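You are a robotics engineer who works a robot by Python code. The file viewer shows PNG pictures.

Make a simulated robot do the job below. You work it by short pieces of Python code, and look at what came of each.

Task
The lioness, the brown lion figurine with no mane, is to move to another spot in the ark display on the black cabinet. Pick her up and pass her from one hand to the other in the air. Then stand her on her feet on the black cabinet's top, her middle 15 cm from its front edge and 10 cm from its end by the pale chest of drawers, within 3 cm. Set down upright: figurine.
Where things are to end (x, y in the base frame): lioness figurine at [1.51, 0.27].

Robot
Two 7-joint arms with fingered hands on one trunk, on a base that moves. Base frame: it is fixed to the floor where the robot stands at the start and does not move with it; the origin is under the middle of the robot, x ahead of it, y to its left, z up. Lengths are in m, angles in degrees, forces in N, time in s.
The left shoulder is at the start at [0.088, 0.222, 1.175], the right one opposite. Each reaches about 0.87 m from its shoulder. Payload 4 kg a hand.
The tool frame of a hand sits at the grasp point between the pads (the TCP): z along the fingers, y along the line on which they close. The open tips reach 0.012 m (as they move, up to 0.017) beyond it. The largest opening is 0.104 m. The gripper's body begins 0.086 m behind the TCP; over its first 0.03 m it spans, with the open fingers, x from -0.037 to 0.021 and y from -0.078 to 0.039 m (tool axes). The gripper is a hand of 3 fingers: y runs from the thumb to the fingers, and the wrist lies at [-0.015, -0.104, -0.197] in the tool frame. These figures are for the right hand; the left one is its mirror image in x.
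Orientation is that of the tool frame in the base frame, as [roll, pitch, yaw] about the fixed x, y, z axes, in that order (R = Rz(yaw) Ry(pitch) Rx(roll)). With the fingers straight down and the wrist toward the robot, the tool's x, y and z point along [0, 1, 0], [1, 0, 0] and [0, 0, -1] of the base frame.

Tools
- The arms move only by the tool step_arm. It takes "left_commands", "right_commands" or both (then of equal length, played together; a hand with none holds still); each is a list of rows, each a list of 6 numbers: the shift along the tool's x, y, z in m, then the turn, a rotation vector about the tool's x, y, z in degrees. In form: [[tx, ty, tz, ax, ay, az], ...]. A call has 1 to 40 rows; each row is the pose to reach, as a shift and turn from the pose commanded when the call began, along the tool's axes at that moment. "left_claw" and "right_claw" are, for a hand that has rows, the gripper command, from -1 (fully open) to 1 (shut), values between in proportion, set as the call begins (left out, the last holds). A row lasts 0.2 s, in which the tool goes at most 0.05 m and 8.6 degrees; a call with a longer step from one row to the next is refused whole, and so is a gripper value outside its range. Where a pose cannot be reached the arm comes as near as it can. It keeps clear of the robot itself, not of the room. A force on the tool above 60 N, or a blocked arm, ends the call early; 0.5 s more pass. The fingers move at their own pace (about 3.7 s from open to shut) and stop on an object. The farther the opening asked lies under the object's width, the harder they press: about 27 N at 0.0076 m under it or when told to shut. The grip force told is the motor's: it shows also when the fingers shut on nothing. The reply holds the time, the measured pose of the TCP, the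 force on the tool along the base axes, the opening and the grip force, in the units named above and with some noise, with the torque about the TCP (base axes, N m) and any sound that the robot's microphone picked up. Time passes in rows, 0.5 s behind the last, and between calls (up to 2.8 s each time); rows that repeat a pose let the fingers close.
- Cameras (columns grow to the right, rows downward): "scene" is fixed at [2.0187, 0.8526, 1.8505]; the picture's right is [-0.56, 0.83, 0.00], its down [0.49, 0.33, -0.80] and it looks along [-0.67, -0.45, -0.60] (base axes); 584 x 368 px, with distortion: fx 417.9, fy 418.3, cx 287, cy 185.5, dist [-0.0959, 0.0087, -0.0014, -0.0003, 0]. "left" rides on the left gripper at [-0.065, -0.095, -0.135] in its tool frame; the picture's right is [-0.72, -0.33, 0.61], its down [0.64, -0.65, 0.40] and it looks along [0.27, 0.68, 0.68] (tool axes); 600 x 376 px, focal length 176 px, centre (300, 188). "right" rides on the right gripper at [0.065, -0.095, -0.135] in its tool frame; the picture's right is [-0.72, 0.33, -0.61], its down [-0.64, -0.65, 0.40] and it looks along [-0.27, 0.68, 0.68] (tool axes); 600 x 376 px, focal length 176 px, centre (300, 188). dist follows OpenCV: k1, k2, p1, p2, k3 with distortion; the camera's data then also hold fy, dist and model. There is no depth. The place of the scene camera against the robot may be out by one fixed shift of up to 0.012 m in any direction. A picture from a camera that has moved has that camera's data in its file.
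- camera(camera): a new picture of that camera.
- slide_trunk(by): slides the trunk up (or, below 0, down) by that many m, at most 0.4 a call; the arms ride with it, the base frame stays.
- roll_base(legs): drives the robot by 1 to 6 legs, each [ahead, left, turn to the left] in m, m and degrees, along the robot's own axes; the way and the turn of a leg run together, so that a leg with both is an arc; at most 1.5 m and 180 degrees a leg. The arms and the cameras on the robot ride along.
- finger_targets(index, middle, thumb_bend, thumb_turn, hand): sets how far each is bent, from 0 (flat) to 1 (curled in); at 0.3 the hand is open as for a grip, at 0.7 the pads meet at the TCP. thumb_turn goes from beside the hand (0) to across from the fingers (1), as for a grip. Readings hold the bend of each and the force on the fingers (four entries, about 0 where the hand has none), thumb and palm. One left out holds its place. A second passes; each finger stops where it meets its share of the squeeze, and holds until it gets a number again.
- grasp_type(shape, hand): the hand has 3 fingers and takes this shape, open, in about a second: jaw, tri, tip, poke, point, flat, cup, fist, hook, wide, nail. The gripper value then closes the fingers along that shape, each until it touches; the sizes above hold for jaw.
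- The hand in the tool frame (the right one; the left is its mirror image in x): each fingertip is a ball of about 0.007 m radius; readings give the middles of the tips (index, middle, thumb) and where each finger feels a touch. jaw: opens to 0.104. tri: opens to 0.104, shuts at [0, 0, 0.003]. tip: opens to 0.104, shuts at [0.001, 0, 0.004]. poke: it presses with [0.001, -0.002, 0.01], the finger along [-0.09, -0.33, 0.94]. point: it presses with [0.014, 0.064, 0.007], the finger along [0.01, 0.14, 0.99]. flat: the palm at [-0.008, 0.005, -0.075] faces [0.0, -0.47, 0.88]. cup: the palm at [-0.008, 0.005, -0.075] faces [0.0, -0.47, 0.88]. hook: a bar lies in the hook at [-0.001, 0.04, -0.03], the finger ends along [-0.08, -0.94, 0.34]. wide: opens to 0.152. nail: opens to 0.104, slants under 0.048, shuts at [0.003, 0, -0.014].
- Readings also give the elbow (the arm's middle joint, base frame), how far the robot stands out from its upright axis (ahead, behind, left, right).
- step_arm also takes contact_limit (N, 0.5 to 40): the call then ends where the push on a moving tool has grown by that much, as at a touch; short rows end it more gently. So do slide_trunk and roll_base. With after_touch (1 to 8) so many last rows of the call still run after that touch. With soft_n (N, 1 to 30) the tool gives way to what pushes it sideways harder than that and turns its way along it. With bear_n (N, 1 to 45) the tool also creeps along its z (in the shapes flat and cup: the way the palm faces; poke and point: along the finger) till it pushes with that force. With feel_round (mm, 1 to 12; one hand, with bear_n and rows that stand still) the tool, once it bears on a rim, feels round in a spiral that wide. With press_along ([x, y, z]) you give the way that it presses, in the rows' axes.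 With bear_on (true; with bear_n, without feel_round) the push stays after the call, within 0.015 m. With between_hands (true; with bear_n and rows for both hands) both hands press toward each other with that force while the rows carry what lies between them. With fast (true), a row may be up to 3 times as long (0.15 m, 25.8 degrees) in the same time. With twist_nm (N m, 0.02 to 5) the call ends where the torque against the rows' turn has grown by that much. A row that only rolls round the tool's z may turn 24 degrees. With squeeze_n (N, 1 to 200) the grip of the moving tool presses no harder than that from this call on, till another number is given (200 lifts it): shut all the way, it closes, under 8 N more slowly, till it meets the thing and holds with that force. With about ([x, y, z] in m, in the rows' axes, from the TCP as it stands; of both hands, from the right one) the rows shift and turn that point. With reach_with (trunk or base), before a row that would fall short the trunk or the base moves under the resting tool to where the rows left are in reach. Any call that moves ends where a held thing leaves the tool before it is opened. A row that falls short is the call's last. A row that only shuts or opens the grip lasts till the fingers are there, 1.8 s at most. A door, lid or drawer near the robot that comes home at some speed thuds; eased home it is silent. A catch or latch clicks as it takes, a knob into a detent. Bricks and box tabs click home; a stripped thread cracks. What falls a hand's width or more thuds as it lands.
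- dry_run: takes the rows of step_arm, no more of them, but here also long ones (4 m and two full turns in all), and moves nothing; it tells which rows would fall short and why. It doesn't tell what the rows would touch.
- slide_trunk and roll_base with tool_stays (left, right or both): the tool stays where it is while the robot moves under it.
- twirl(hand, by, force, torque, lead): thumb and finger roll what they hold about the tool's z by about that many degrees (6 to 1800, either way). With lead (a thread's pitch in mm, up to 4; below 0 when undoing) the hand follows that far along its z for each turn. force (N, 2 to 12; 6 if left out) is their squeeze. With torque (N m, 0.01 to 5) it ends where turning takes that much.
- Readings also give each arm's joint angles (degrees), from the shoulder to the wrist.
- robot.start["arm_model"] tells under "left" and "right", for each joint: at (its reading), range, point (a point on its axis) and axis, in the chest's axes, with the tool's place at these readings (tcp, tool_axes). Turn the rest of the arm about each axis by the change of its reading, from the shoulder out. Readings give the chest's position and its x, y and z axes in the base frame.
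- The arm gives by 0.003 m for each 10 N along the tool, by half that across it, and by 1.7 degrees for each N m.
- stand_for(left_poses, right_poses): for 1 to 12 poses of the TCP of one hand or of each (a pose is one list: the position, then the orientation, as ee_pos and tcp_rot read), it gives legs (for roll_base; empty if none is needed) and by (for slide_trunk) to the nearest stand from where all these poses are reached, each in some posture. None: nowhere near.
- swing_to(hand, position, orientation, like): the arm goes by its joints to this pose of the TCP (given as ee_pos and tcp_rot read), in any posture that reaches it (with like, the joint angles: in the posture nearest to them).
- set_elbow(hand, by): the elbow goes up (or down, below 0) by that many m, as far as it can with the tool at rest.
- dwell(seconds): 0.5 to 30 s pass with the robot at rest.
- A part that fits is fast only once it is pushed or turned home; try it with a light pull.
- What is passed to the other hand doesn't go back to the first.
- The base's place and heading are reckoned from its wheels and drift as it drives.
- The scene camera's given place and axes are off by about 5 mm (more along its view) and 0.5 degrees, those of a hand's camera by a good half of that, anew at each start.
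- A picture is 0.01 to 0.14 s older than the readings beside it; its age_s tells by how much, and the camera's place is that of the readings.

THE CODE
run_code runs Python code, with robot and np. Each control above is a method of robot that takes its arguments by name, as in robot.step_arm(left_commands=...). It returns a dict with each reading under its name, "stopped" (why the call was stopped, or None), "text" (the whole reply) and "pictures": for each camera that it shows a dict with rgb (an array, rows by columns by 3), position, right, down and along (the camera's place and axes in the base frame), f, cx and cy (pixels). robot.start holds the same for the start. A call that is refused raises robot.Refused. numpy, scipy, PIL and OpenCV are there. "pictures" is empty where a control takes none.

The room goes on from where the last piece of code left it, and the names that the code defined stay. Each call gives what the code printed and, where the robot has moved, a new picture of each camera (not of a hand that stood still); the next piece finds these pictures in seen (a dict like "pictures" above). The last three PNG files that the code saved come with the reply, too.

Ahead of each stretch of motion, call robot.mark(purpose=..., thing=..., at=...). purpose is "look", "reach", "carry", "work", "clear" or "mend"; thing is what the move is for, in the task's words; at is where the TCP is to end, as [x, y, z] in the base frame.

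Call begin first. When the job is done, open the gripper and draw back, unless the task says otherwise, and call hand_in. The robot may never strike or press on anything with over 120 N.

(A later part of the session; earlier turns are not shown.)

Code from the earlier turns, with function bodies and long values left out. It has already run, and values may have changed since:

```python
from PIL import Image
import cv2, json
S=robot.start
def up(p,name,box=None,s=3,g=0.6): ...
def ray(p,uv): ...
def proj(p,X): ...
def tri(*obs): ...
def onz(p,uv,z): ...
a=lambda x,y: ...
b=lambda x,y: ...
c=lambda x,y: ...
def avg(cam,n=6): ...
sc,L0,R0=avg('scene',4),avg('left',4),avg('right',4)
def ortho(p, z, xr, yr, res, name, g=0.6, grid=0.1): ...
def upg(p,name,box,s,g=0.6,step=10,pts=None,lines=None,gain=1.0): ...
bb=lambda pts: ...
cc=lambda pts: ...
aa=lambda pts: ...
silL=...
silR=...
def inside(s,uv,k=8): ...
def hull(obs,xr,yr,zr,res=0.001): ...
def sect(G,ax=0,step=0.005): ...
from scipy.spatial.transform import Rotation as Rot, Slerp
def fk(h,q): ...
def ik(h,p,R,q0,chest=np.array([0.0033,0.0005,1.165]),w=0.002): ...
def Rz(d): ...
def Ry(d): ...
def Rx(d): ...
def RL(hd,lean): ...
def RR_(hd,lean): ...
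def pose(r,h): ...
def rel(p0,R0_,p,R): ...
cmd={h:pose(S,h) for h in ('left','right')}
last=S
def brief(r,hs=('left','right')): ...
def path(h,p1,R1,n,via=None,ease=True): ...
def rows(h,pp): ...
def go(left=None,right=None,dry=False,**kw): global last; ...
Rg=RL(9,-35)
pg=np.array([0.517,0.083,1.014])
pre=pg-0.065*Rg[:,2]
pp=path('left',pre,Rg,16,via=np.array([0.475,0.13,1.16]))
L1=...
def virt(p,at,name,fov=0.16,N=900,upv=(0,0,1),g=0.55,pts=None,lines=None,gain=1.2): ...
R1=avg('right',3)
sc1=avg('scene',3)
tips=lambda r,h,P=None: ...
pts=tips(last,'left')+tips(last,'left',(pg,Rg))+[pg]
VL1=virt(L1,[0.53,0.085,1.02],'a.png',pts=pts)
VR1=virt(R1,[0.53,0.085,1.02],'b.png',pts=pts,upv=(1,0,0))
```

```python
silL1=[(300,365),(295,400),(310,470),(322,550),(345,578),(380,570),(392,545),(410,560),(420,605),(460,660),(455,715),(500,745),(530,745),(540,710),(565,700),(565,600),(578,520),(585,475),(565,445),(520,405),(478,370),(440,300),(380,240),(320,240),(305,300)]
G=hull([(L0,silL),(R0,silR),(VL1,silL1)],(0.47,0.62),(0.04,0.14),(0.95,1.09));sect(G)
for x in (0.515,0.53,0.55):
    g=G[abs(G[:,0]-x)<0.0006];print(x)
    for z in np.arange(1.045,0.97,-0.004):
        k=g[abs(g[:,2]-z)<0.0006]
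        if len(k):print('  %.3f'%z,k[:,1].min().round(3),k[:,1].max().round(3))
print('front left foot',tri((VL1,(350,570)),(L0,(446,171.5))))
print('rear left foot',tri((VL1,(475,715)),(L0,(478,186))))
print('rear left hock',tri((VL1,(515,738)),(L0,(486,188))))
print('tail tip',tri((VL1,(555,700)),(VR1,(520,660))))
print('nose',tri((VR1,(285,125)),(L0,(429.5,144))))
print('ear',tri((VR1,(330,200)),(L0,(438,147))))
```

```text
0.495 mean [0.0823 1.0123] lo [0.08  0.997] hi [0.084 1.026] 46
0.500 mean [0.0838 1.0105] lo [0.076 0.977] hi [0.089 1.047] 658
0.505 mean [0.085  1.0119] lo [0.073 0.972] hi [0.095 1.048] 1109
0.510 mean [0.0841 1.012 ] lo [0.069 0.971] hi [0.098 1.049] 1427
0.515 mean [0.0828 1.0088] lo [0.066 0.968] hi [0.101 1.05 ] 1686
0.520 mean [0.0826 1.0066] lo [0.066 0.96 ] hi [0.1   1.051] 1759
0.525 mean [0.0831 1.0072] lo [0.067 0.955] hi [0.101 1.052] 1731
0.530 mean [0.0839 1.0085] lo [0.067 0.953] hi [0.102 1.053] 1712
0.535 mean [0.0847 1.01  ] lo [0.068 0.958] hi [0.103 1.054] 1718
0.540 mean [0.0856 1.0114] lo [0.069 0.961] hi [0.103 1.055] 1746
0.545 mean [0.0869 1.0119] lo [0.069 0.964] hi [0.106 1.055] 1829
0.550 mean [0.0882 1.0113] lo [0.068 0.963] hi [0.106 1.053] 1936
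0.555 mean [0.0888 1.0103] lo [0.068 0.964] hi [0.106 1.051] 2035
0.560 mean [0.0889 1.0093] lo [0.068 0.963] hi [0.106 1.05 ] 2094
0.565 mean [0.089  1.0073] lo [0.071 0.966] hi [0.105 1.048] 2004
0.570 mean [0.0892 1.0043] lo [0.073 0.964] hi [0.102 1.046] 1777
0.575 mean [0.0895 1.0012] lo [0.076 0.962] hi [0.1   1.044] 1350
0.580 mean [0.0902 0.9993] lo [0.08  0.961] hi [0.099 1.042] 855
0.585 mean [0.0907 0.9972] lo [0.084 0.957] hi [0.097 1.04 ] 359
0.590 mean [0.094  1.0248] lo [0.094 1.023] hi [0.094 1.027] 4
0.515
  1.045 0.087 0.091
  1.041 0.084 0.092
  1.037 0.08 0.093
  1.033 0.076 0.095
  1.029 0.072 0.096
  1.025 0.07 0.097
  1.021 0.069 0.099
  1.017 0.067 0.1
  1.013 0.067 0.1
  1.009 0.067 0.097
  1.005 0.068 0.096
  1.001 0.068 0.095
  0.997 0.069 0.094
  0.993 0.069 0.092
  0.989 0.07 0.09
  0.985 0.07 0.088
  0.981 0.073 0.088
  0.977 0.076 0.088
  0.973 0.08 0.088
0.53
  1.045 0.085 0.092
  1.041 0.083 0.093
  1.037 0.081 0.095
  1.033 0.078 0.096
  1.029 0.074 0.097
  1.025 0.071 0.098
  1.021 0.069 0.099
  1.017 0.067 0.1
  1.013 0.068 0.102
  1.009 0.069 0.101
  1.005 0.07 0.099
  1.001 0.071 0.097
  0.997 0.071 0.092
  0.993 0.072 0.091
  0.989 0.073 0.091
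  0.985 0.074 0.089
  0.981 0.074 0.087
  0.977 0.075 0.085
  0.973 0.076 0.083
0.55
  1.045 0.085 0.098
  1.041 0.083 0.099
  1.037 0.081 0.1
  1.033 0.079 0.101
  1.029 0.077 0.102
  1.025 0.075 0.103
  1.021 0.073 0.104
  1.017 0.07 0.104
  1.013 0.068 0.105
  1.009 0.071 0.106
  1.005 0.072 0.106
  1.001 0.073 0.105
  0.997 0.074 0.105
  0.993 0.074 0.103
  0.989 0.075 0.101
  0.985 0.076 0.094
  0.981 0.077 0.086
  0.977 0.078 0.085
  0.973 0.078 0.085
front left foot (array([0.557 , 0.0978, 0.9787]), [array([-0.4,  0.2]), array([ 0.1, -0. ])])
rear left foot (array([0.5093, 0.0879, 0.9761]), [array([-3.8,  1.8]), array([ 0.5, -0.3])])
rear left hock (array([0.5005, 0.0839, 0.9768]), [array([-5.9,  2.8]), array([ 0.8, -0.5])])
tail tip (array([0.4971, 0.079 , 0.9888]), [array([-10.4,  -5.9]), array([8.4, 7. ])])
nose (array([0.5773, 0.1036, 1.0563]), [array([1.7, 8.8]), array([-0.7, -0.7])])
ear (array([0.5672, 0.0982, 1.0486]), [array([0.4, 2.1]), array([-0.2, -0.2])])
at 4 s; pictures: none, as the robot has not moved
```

```python
pg=np.array([0.518,0.0833,1.0145])
r=go(left=path('left',pg,Rg,7),left_claw=0.1,contact_limit=6)
if not r['stopped']:
    L2=r['pictures']['left'];R2=robot.camera(camera='right')['pictures']['right']
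    r=go(left=[cmd['left']],left_claw=1.0,squeeze_n=14)
    grip=r
L3=avg('left',3);R3=avg('right',3);sc3=avg('scene',3)
pts=tips(last,'left')
VL3=virt(L3,[0.53,0.085,1.02],'a.png',pts=pts)
VR3=virt(R3,[0.53,0.085,1.02],'b.png',pts=pts,upv=(1,0,0))
VS3=virt(sc3,[0.53,0.085,1.04],'c.png',pts=pts,fov=0.2)
```

```text
left err [-5.00e-04  0.00e+00 -1.00e-04 -5.76e-02  3.00e-01  8.18e-02]
t 7.3 stopped None base [-0.0024, -0.0007, -0.4] chest [0.0033, 0.0001, 1.1648]
{'left_ee_pos': [0.5175, 0.0832, 1.0143], 'left_tcp_rot': [180.0, -35.3, 8.9], 'left_contact_force': [-0.8, 0.0, 0.1], 'left_moment': [0.0, 0.0, -0.02], 'left_opening': 0.0469, 'left_finger_force': 0.1, 'left_shape': 'jaw', 'left_bend': [0.52, 0.52, 0.52, 1.0], 'left_finger forces': [0.0, 0.0, 0.0, 0.0, 0.1, 0.0], 'left_fingertips': [[-0.006, 0.0309, 0.0036], [0.0111, 0.0294, 0.004], [-0.0004, -0.0323, 0.0029]], 'left_joint angles': [46.6, 56.9, -35.2, 131.7, 58.4, -67.8, -18.4], 'left_elbow': [0.2876, 0.4527, 1.0732]}
{"left joints allow a turn about the tool's z of": [220.0, -140.0], 'trunk travel left (down, up)': [-0.58, 0.36], 'stands out': [0.579, 0.304, 0.529, 0.453]}
Traceback (most recent call last):
  File "code11", line 5, in <module>
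    L2=r['pictures']['left'];R2=robot.camera(camera='right')['pictures']['right']
       ~~~~~~~~~~~~~^^^^^^^^
KeyError: 'left'
at 7 s; pictures: scene, left
```

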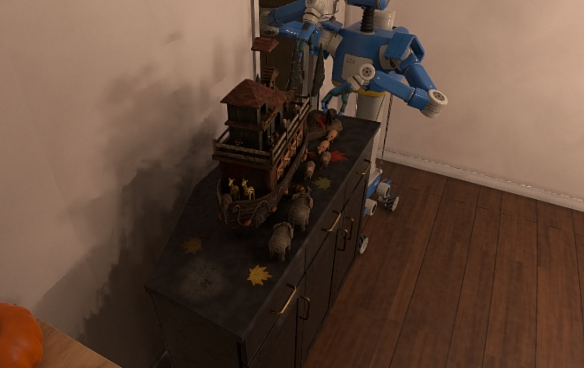

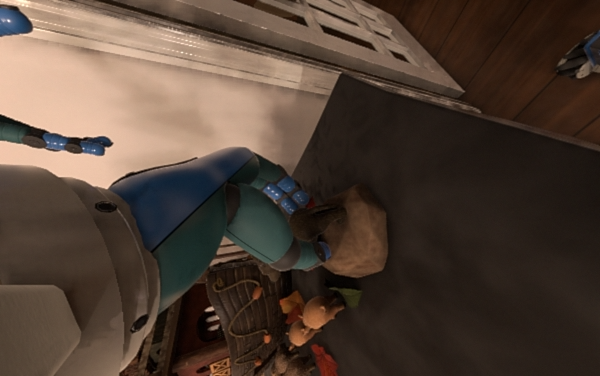

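```python
L2=avg('left',3);R2=avg('right',2);sc2=avg('scene',2)
r=go(left=[cmd['left']],left_claw=1.0,squeeze_n=14)
grip=r
L3=avg('left',3);R3=avg('right',3);sc3=avg('scene',3)
pts=tips(last,'left')
def side(n1,n2,out):
    Image.fromarray(np.hstack([np.array(Image.open(n1)),np.array(Image.open(n2))])).save(out)
for p,q,n,kw in ((L2,L3,'a.png',{}),(R2,R3,'b.png',dict(upv=(1,0,0))),(sc2,sc3,'c.png',{})):
    virt(p,[0.53,0.085,1.02],'t1.jpg',N=700,**kw);virt(q,[0.53,0.085,1.02],'t2.jpg',N=700,pts=pts,**kw);side('t1.jpg','t2.jpg',n)
```

```text
left err [-5.000e-04  0.000e+00 -2.000e-04 -1.576e-01  2.999e-01  8.200e-02]
t 8.9 stopped None base [-0.0024, -0.0007, -0.4] chest [0.0033, 0.0, 1.1648]
{'left_ee_pos': [0.5175, 0.0832, 1.0144], 'left_tcp_rot': [179.9, -35.3, 8.9], 'left_contact_force': [0.1, 0.0, -0.2], 'left_mean force': [-0.18, -0.31, 0.11], 'left_moment': [-0.02, 0.02, 0.0], 'left_opening': 0.029, 'left_finger_force': 9.8, 'left_shape': 'jaw', 'left_bend': [0.61, 0.6, 0.58, 1.0], 'left_finger forces': [4.9, 3.0, 0.0, 0.0, 8.0, 0.0], 'left_fingertips': [[-0.0058, 0.0189, 0.0045], [0.0106, 0.0214, 0.0045], [-0.0002, -0.0223, 0.0025]], 'left_touch': [[-0.0044, 0.0152, 0.0048], [0.0108, 0.0152, 0.0052], [-0.0006, -0.0159, 0.0008]], 'left_joint angles': [46.6, 56.9, -35.2, 131.7, 58.4, -67.8, -18.3], 'left_elbow': [0.2876, 0.4527, 1.0732]}
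{"left joints allow a turn about the tool's z of": [220.0, -140.0], 'trunk travel left (down, up)': [-0.58, 0.36], 'stands out': [0.579, 0.304, 0.529, 0.453]}
at 9 s; pictures: scene, left, a.png, b.png, c.png
```

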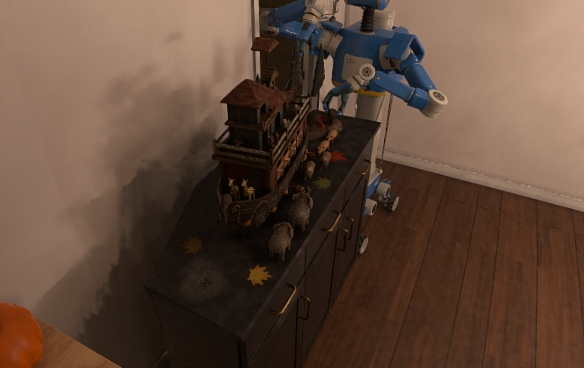

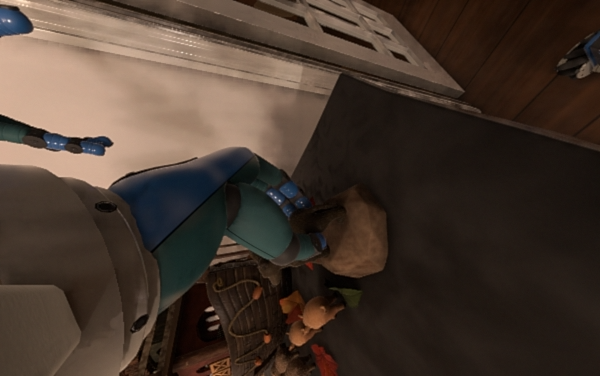

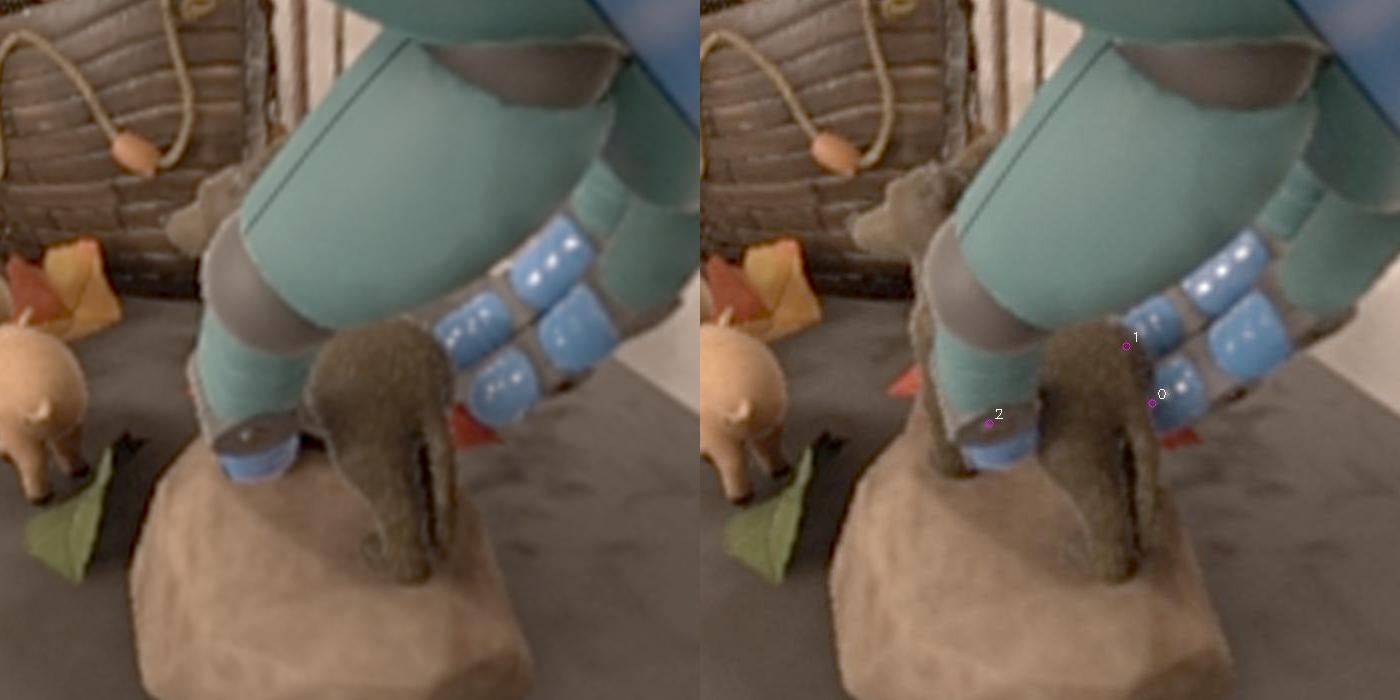

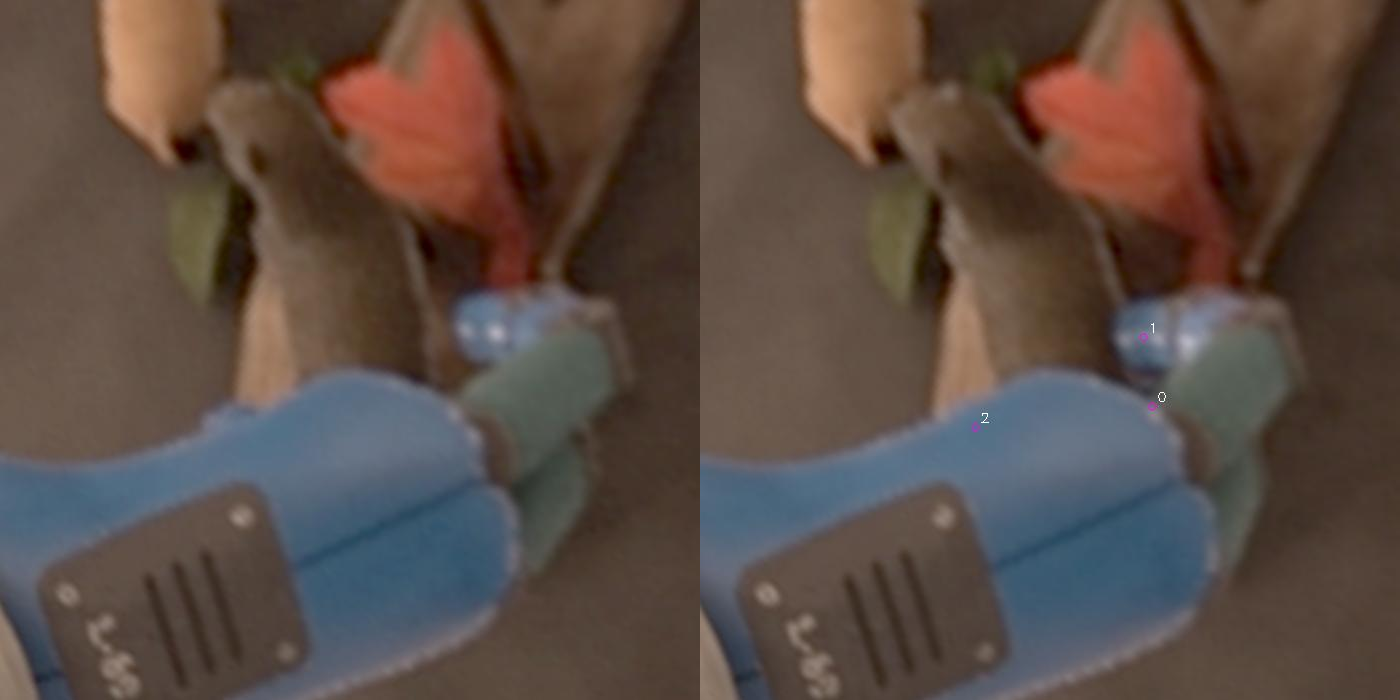

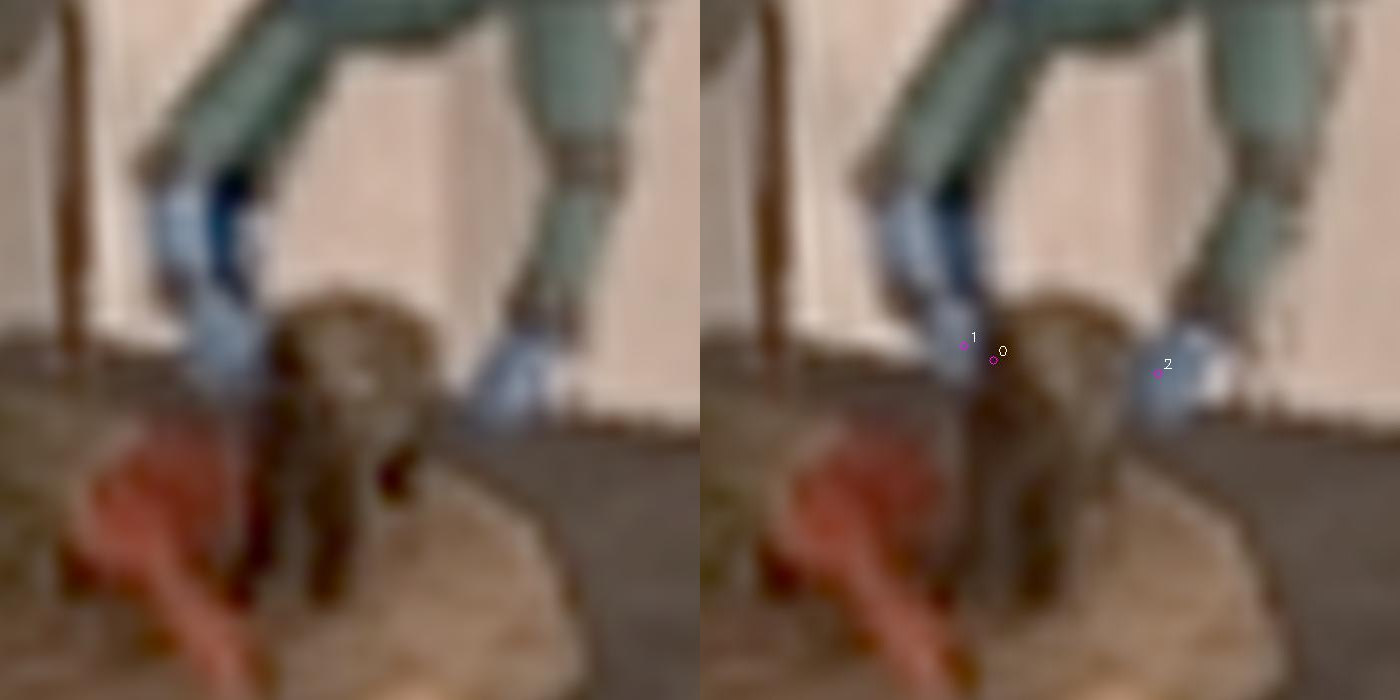

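```python
print('table legs',onz(L0,(286,164),0),onz(L0,(274,148),0))
for uv in [(243,80),(262,100),(251,91)]:
    o,d=ray(L0,uv);print(uv,[(o+d*(x-o[0])/d[0]).round(3) for x in (1.82,2.2,2.6)])
print('ark deck far corner',tri(a(567,600),b(20,250)), 'near',tri(a(718,378),b(210,178)))
for hd in (-60,-50,-40):
  for x,y in ((0.50,0),(0.55,0),(0.55,-0.06),(0.55,0.06)):
      pl=np.array([x,y,1.07]);pr=pl+Rz(hd)@[0.034,0,0]
      ql,el=ik('left',pl,RL(hd,-35),[50,50,-30,110,85,-75,-60])
      qr,er=ik('right',pr,RR_(hd,15),[65,50,-35,100,-90,80,-140])
      qp,ep=ik('right',pr-[0,0,0.085],RR_(hd,15),qr)
      print(hd,x,y,ql.round(),round(el,2),qr.round(),round(er,2),qp.round(),round(ep,2),(fk('right',qp)[2][3]+[0,0,1.165]).round(2))
hd=-50;pl=np.array([0.53,0.02,1.08]);pr=pl+Rz(hd)@[0.035,0.002,0]
t=go(left=path('left',pl,RL(hd,-35),8),right=path('right',pr,RR_(hd+4,15),8,via=pr-0.1*RR_(hd+4,15)[:,2]),dry=True)
```

```text
table legs [2.2637 0.7788 0.    ] [2.7756 0.8424 0.    ]
(243, 80) [array([1.82 , 0.352, 1.063]), array([2.2  , 0.387, 0.988]), array([2.6  , 0.425, 0.909])]
(262, 100) [array([1.82 , 0.359, 0.889]), array([2.2  , 0.396, 0.767]), array([2.6  , 0.435, 0.638])]
(251, 91) [array([1.82 , 0.367, 0.983]), array([2.2  , 0.407, 0.887]), array([2.6  , 0.449, 0.785])]
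ark deck far corner (array([1.2245, 0.2687, 1.2384]), [array([1., 1.]), array([-0. , -1.3])]) near (array([0.8496, 0.1574, 1.2392]), [array([-0.2, -0.2]), array([0. , 0.6])])
-60 0.5 0 [ 58.  35. -27.  98. 108. -92. -93.] 0.0 [  63.   51.  -39.  116. -106.   77. -134.] 0.0 [  54.   50.  -44.  118. -115.   70. -135.] 0.0 [ 0.32 -0.42  1.08]
-60 0.55 0 [  62.   32.  -28.   85.  106.  -95. -101.] 0.0 [  66.   48.  -41.  105. -105.   75. -141.] 0.0 [  57.   47.  -45.  107. -113.   68. -142.] 0.0 [ 0.34 -0.4   1.09]
-60 0.55 -0.06 [ 66.  26. -31.  81. 103. -92. -98.] 0.0 [  61.   56.  -36.  107. -100.   75. -148.] 0.0 [  52.   55.  -40.  108. -107.   67. -149.] 0.0 [ 0.31 -0.44  1.09]
-60 0.55 0.06 [  59.   38.  -24.   87.  109.  -99. -104.] 0.0 [  71.   41.  -45.  102. -110.   76. -136.] 0.0 [  63.   40.  -49.  103. -117.   69. -136.] 0.0 [ 0.36 -0.36  1.09]
-50 0.5 0 [ 56.  38. -28. 104. 103. -85. -84.] 0.0 [  63.   50.  -38.  111.  -99.   76. -147.] 0.0 [  55.   49.  -43.  113. -107.   69. -149.] 0.0 [ 0.33 -0.41  1.08]
-50 0.55 0 [ 60.  35. -28.  92. 103. -88. -91.] 0.0 [  66.   46.  -40.  100.  -99.   75. -155.] 0.0 [  58.   45.  -44.  101. -105.   68. -157.] 0.0 [ 0.34 -0.39  1.08]
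-50 0.55 -0.06 [ 64.  28. -32.  89.  99. -84. -88.] 0.0 [  61.   53.  -35.  101.  -94.   76. -161.] 0.0 [  53.   52.  -39.  102. -100.   68. -164.] 0.0 [ 0.32 -0.43  1.08]
-50 0.55 0.06 [ 56.  41. -24.  93. 106. -92. -95.] 0.0 [  71.   39.  -44.   96. -103.   74. -150.] 0.0 [  63.   38.  -48.   98. -109.   67. -151.] 0.0 [ 0.37 -0.35  1.09]
-40 0.5 0 [ 55.  41. -29. 110.  98. -79. -73.] 0.0 [  64.   47.  -38.  106.  -93.   77. -160.] 0.0 [  55.   46.  -42.  107. -100.   70. -164.] 0.0 [ 0.33 -0.4   1.08]
-40 0.55 0 [ 59.  38. -29.  99.  98. -81. -80.] 0.0 [  67.   43.  -39.   93.  -93.   77. -168.] 0.0 [  59.   42.  -42.   95.  -98.   70. -171.] 0.0 [ 0.35 -0.38  1.08]
-40 0.55 -0.06 [ 63.  31. -34.  95.  93. -78. -76.] 0.0 [  62.   50.  -34.   96.  -90.   79. -172.] 0.5 [  61.   55.  -49.   99.  -90.   63. -172.] 1.15 [ 0.33 -0.43  1.12]
-40 0.55 0.06 [ 54.  44. -24. 100. 102. -85. -85.] 0.0 [  71.   37.  -43.   90.  -96.   75. -164.] 0.0 [  64.   36.  -47.   91. -102.   68. -166.] 0.0 [ 0.37 -0.33  1.09]
every row is in reach
left fingertips at the last pose, as now bent (base frame): [[0.512, 0.01, 1.074], [0.519, -0.002, 1.083], [0.545, 0.034, 1.078]]
right fingertips at the last pose, as now bent (base frame): [[0.59, 0.039, 1.08], [0.602, 0.028, 1.075], [0.51, -0.047, 1.079]]
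at 9 s; pictures: scene
```

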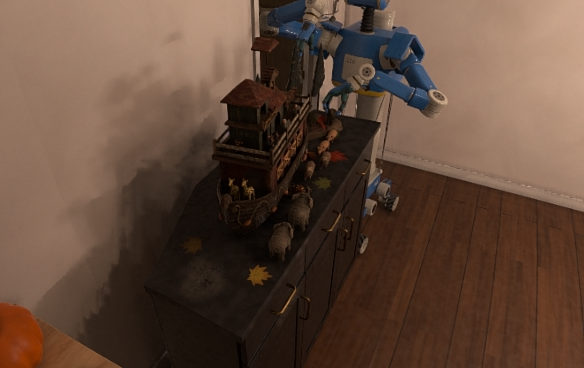

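```python
def path2(h,p1,R1,n,via,r0=0.3,r1=1.0):
    pp=path(h,p1,R1,n,via=via)
    t=np.clip((np.arange(1,n+1)/n-r0)/(r1-r0),0,1);s=0.35*t+0.65*(3*t*t-2*t**3)
    Rs=Slerp([0,1],Rot.from_matrix([cmd[h][1],R1]))(np.clip(s,0,1)).as_matrix()
    return [(p,R) for (p,_),R in zip(pp,Rs)]
pc=np.array([0.48,0.14,1.11])
pp=path2('left',pc,RL(-58,-35),17,via=np.array([0.510,0.086,1.10]),r0=0.28)
if 'every row is in reach' in go(left=pp,dry=True):
    robot.mark(purpose='carry',thing='lioness figurine',at=pc.tolist())
    r=go(left=pp)
    L4=avg('left',3);R4=avg('right',3);sc4=avg('scene',3)
    upg(L3,'t1.jpg',(240,170,370,300),5);upg(L4,'t2.jpg',(240,170,370,300),5);side('t1.jpg','t2.jpg','a.png')
    VR4=virt(R4,pc+[0.01,-0.015,0],'b.png',pts=tips(r,'left'))
    VS4=virt(sc4,pc+[0.01,-0.015,-0.03],'c.png',pts=tips(r,'left'),fov=0.3)
    lift=r
```

```text
every row is in reach
left fingertips at the last pose, as now bent (base frame): [[0.46, 0.132, 1.104], [0.466, 0.119, 1.114], [0.497, 0.151, 1.108]]
left err [-0.0007  0.0016 -0.0011  0.0851  0.1003  0.1636]
t 12.8 stopped None base [-0.0024, -0.0007, -0.4] chest [0.0037, 0.0003, 1.1648]
{'left_ee_pos': [0.478, 0.1402, 1.1105], 'left_tcp_rot': [-179.8, -35.1, -58.2], 'left_contact_force': [0.7, 0.8, -1.4], 'left_moment': [0.03, 0.03, 0.05], 'left_opening': 0.0267, 'left_finger_force': 14.2, 'left_shape': 'jaw', 'left_bend': [0.61, 0.6, 0.59, 1.0], 'left_finger forces': [7.3, 4.1, 0.0, 0.1, 11.7, 0.1], 'left_fingertips': [[-0.0058, 0.0189, 0.0045], [0.0114, 0.0202, 0.004], [-0.0001, -0.0212, 0.0032]], 'left_touch': [[-0.0051, 0.0147, 0.005], [0.0111, 0.0151, 0.0043], [0.0006, -0.0159, 0.002]], 'left_joint angles': [51.9, 56.2, -17.7, 104.0, 123.9, -97.1, -97.6], 'left_elbow': [0.3029, 0.4474, 1.1018]}
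{"left joints allow a turn about the tool's z of": [100.0, -100.0], 'trunk travel left (down, up)': [-0.58, 0.36], 'stands out': [0.58, 0.304, 0.53, 0.453]}
at 13 s; pictures: scene, left, a.png, b.png, c.png
```

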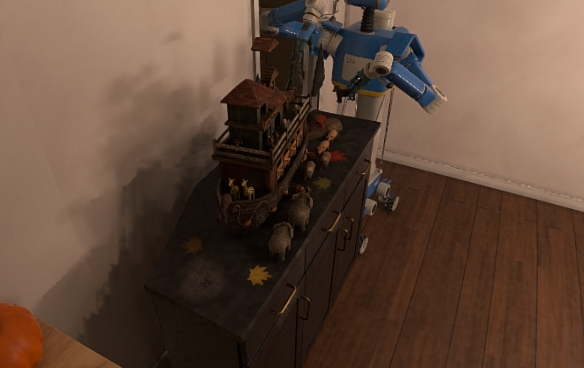

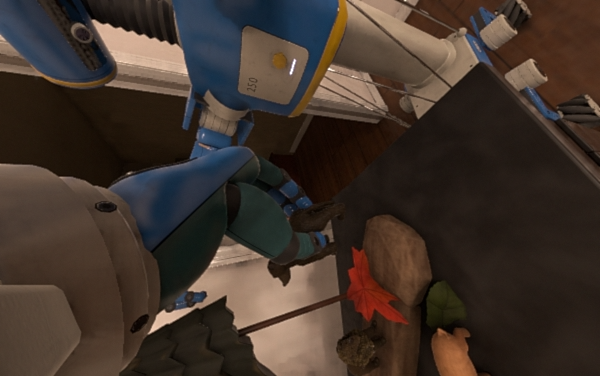

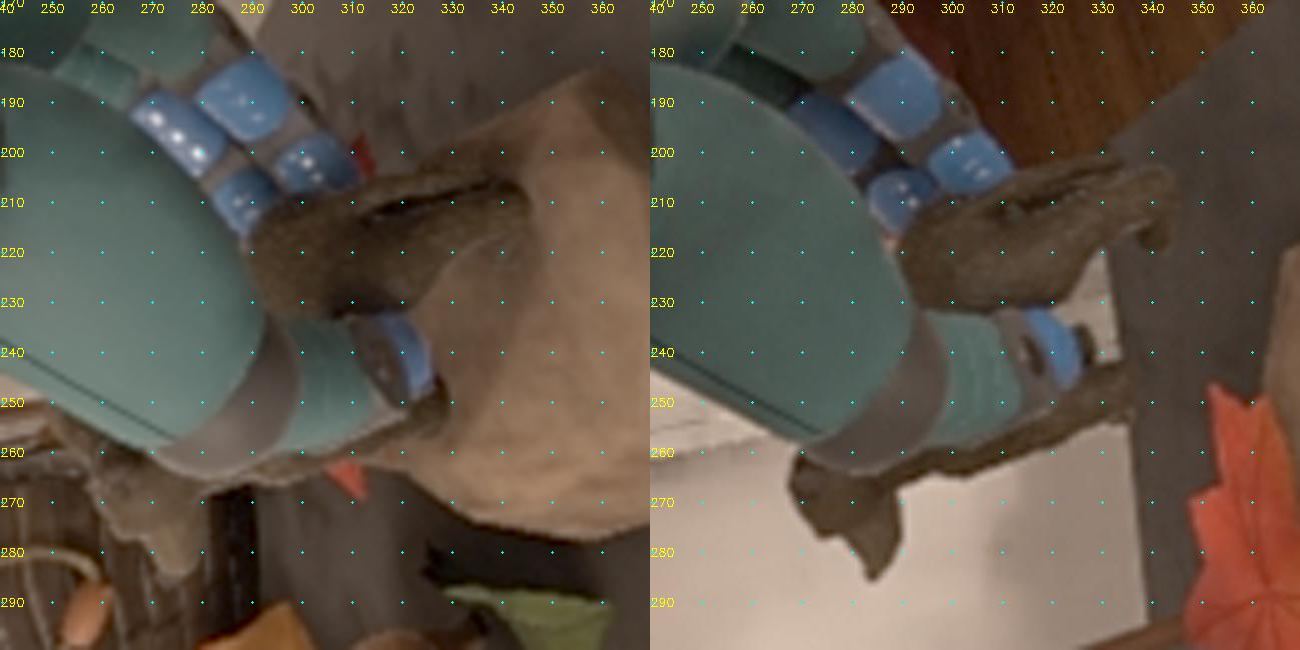

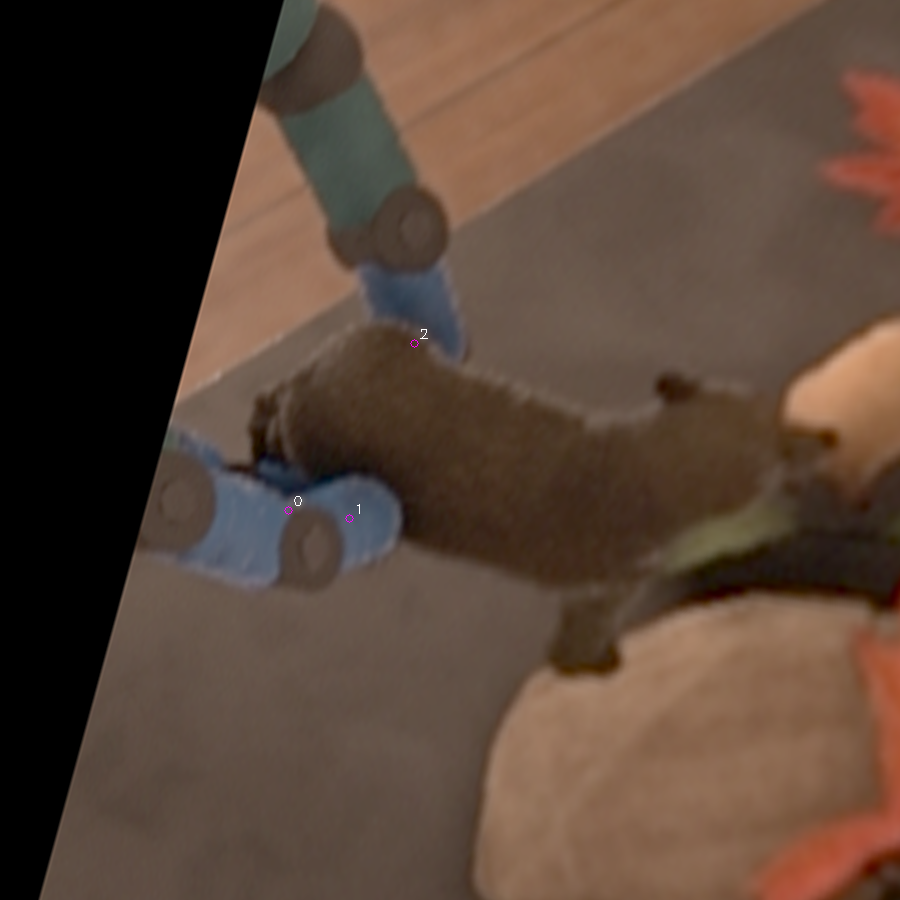

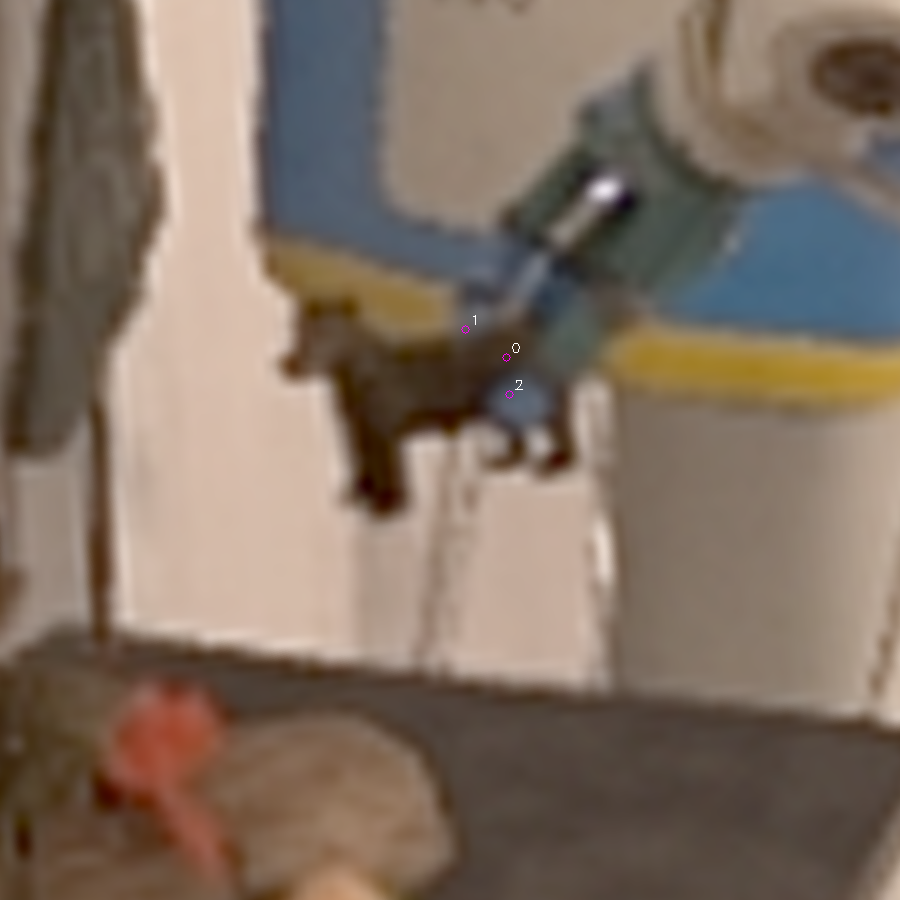

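```python
r5=robot.camera(camera='left');print(r5['text'][:1500])
L5=avg('left',4);R5=avg('right',4)
upg(L2,'t1.jpg',(255,190,360,295),7,gain=1.4);upg(L5,'t2.jpg',(255,190,360,295),7,gain=1.4);side('t1.jpg','t2.jpg','a.png')
VR5=virt(R5,pc+[0.01,-0.015,0],'b.png',fov=0.13,gain=1.8,g=0.7)
upg(L1,'c.png',(290,210,390,300),9,gain=1.4)
```

```text
taken
at 13 s; pictures: a.png, b.png, c.png
```

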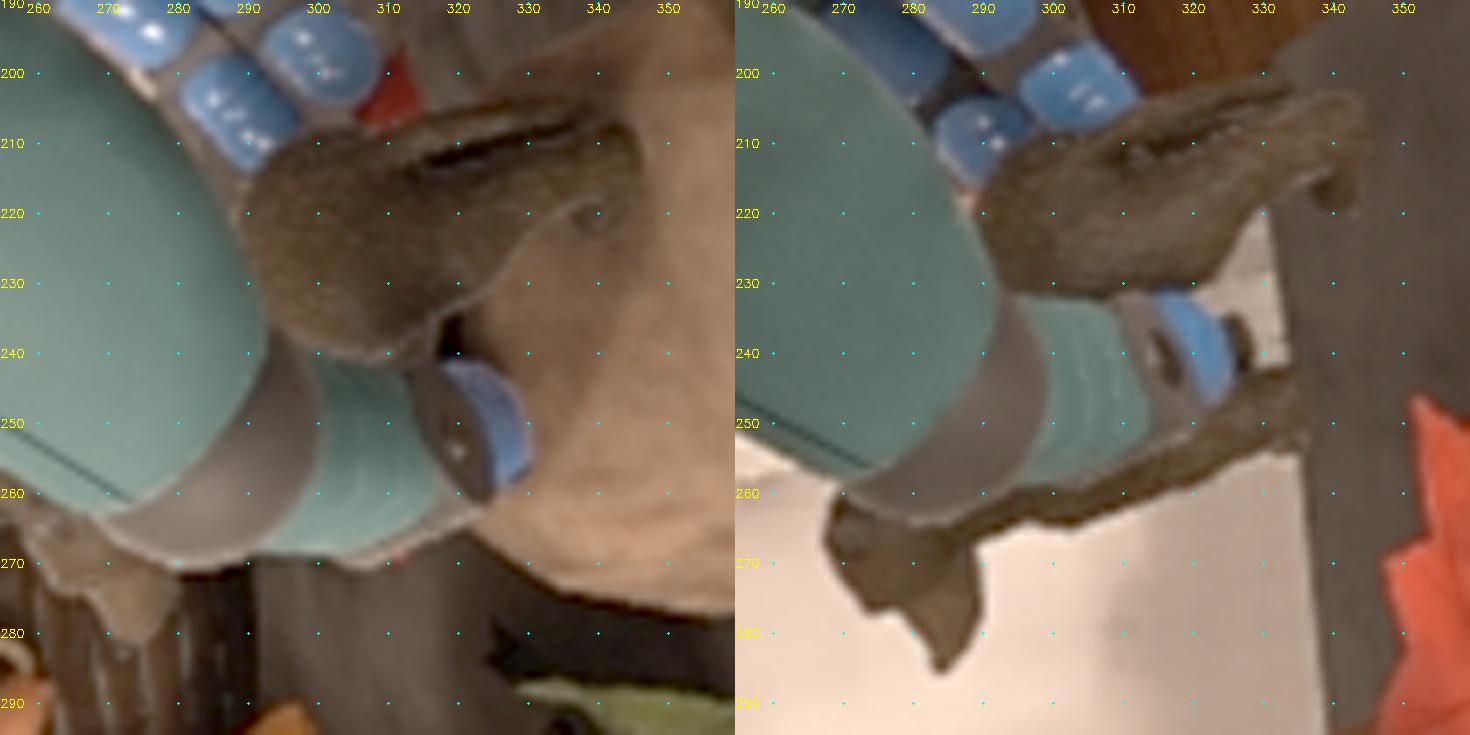

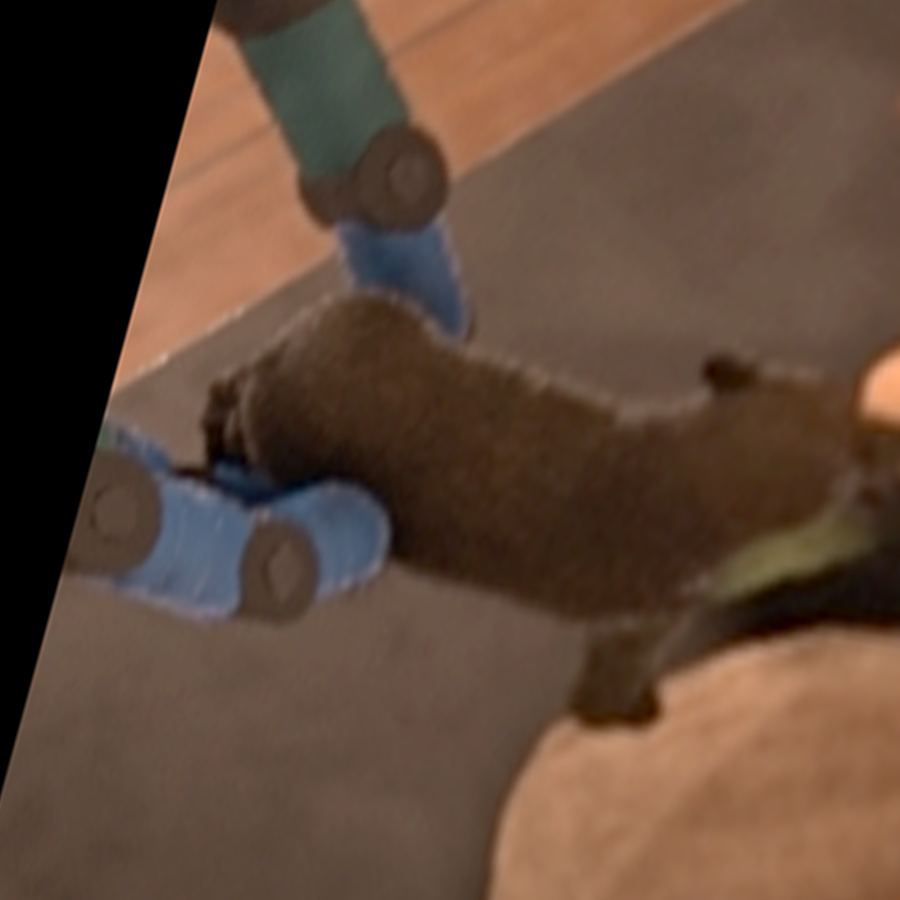

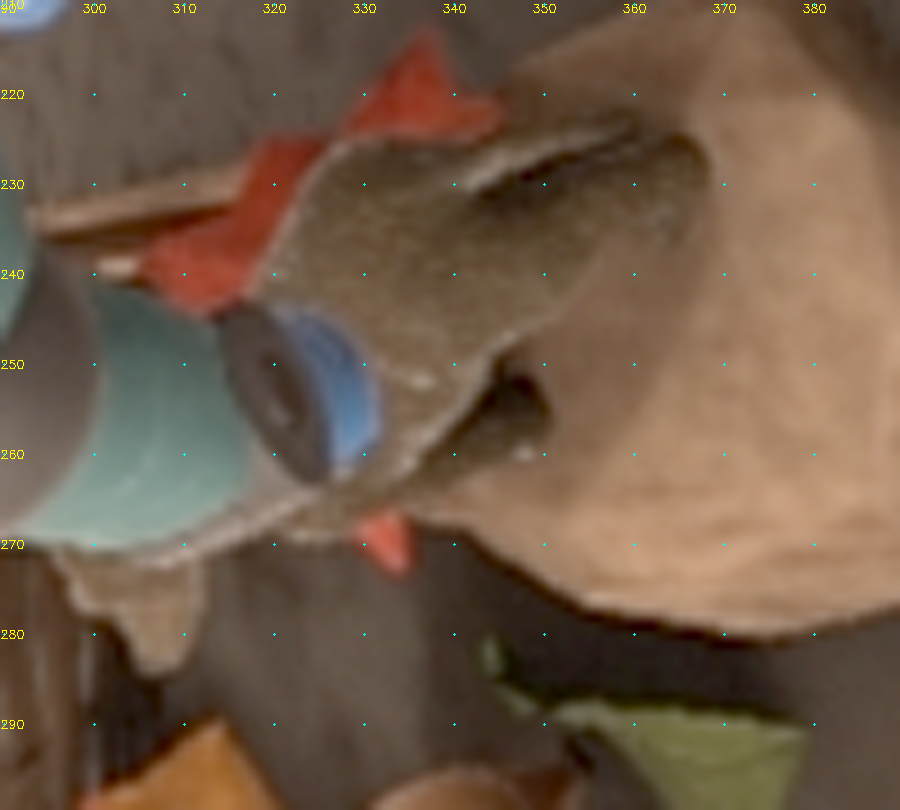

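```python
r=robot.dwell(seconds=1.5);last=r;brief(r,['left'])
L6=avg('left',4);R6=avg('right',3);sc6=avg('scene',4)
upg(L5,'t1.jpg',(255,190,360,295),7,gain=1.4);upg(L6,'t2.jpg',(255,190,360,295),7,gain=1.4);side('t1.jpg','t2.jpg','a.png')
print('nose',tri((L2,(273.5,281)),(L1,(307.5,284.5)),(VR1,(275,135))))
print('brow',tri((L2,(263.5,274)),(L1,(299,277.5))))
print('hock',tri((L2,(344,210)),(L1,(366.5,227)),(L0,(487,188))))
print('toe',tri((L2,(339.5,220.5)),(L1,(363,235.5)),(L0,(477,185))))
print('tail tip',tri((L2,(335,204.5)),(L1,(359,223))))
print('tail gap top',tri((L2,(311,214)),(L1,(342,232))))
print('front foot',tri((L1,(348.5,257)),(L0,(444,171))))
VS6=virt(sc6,pc+[0.01,-0.015,-0.01],'c.png',fov=0.16)
```

```text
t 14.3 stopped None base [-0.0024, -0.0007, -0.4] chest [0.0036, 0.0003, 1.1648]
{'left_ee_pos': [0.4786, 0.141, 1.1119], 'left_tcp_rot': [-179.8, -35.1, -58.1], 'left_contact_force': [0.0, -0.3, -2.1], 'left_mean force': [0.01, -0.25, -1.2], 'left_moment': [0.05, 0.05, -0.05], 'left_opening': 0.0267, 'left_finger_force': 14.0, 'left_shape': 'jaw', 'left_bend': [0.61, 0.6, 0.59, 1.0], 'left_finger forces': [7.3, 4.0, 0.1, 0.0, 11.6, 0.1], 'left_fingertips': [[-0.0058, 0.0189, 0.0045], [0.0114, 0.0202, 0.004], [-0.0001, -0.0212, 0.0032]], 'left_touch': [[-0.005, 0.0154, 0.0046], [0.0108, 0.0151, 0.0041], [0.0, -0.0157, 0.0022]], 'left_joint angles': [52.0, 56.1, -17.8, 104.0, 123.9, -97.0, -97.5], 'left_elbow': [0.3062, 0.4468, 1.1022]}
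{'trunk travel left (down, up)': [-0.58, 0.36], 'stands out': [0.58, 0.304, 0.53, 0.453]}
nose (array([0.5867, 0.1129, 1.0402]), [array([-0.2,  0.5]), array([ 0.3, -1. ]), array([-4. , -1.9])])
brow (array([0.5911, 0.1019, 1.0487]), [array([-0.,  0.]), array([ 0. , -0.1])])
hock (array([0.4994, 0.0835, 0.9775]), [array([0.4, 0.3]), array([0.2, 0.5]), array([ 0.9, -0.4])])
toe (array([0.5101, 0.089 , 0.9799]), [array([0.4, 0.4]), array([-0.1,  0.1]), array([ 0.5, -0.2])])
tail tip (array([0.4995, 0.0758, 0.985 ]), [array([-0.1,  0.1]), array([ 0.1, -0.1])])
tail gap top (array([0.501 , 0.083 , 1.0141]), [array([-0.2,  0.3]), array([ 0.1, -0.3])])
front foot (array([0.5599, 0.0986, 0.9784]), [array([0.2, 0.2]), array([ 0.2, -0.2])])
at 14 s; pictures: scene, a.png, c.png
```

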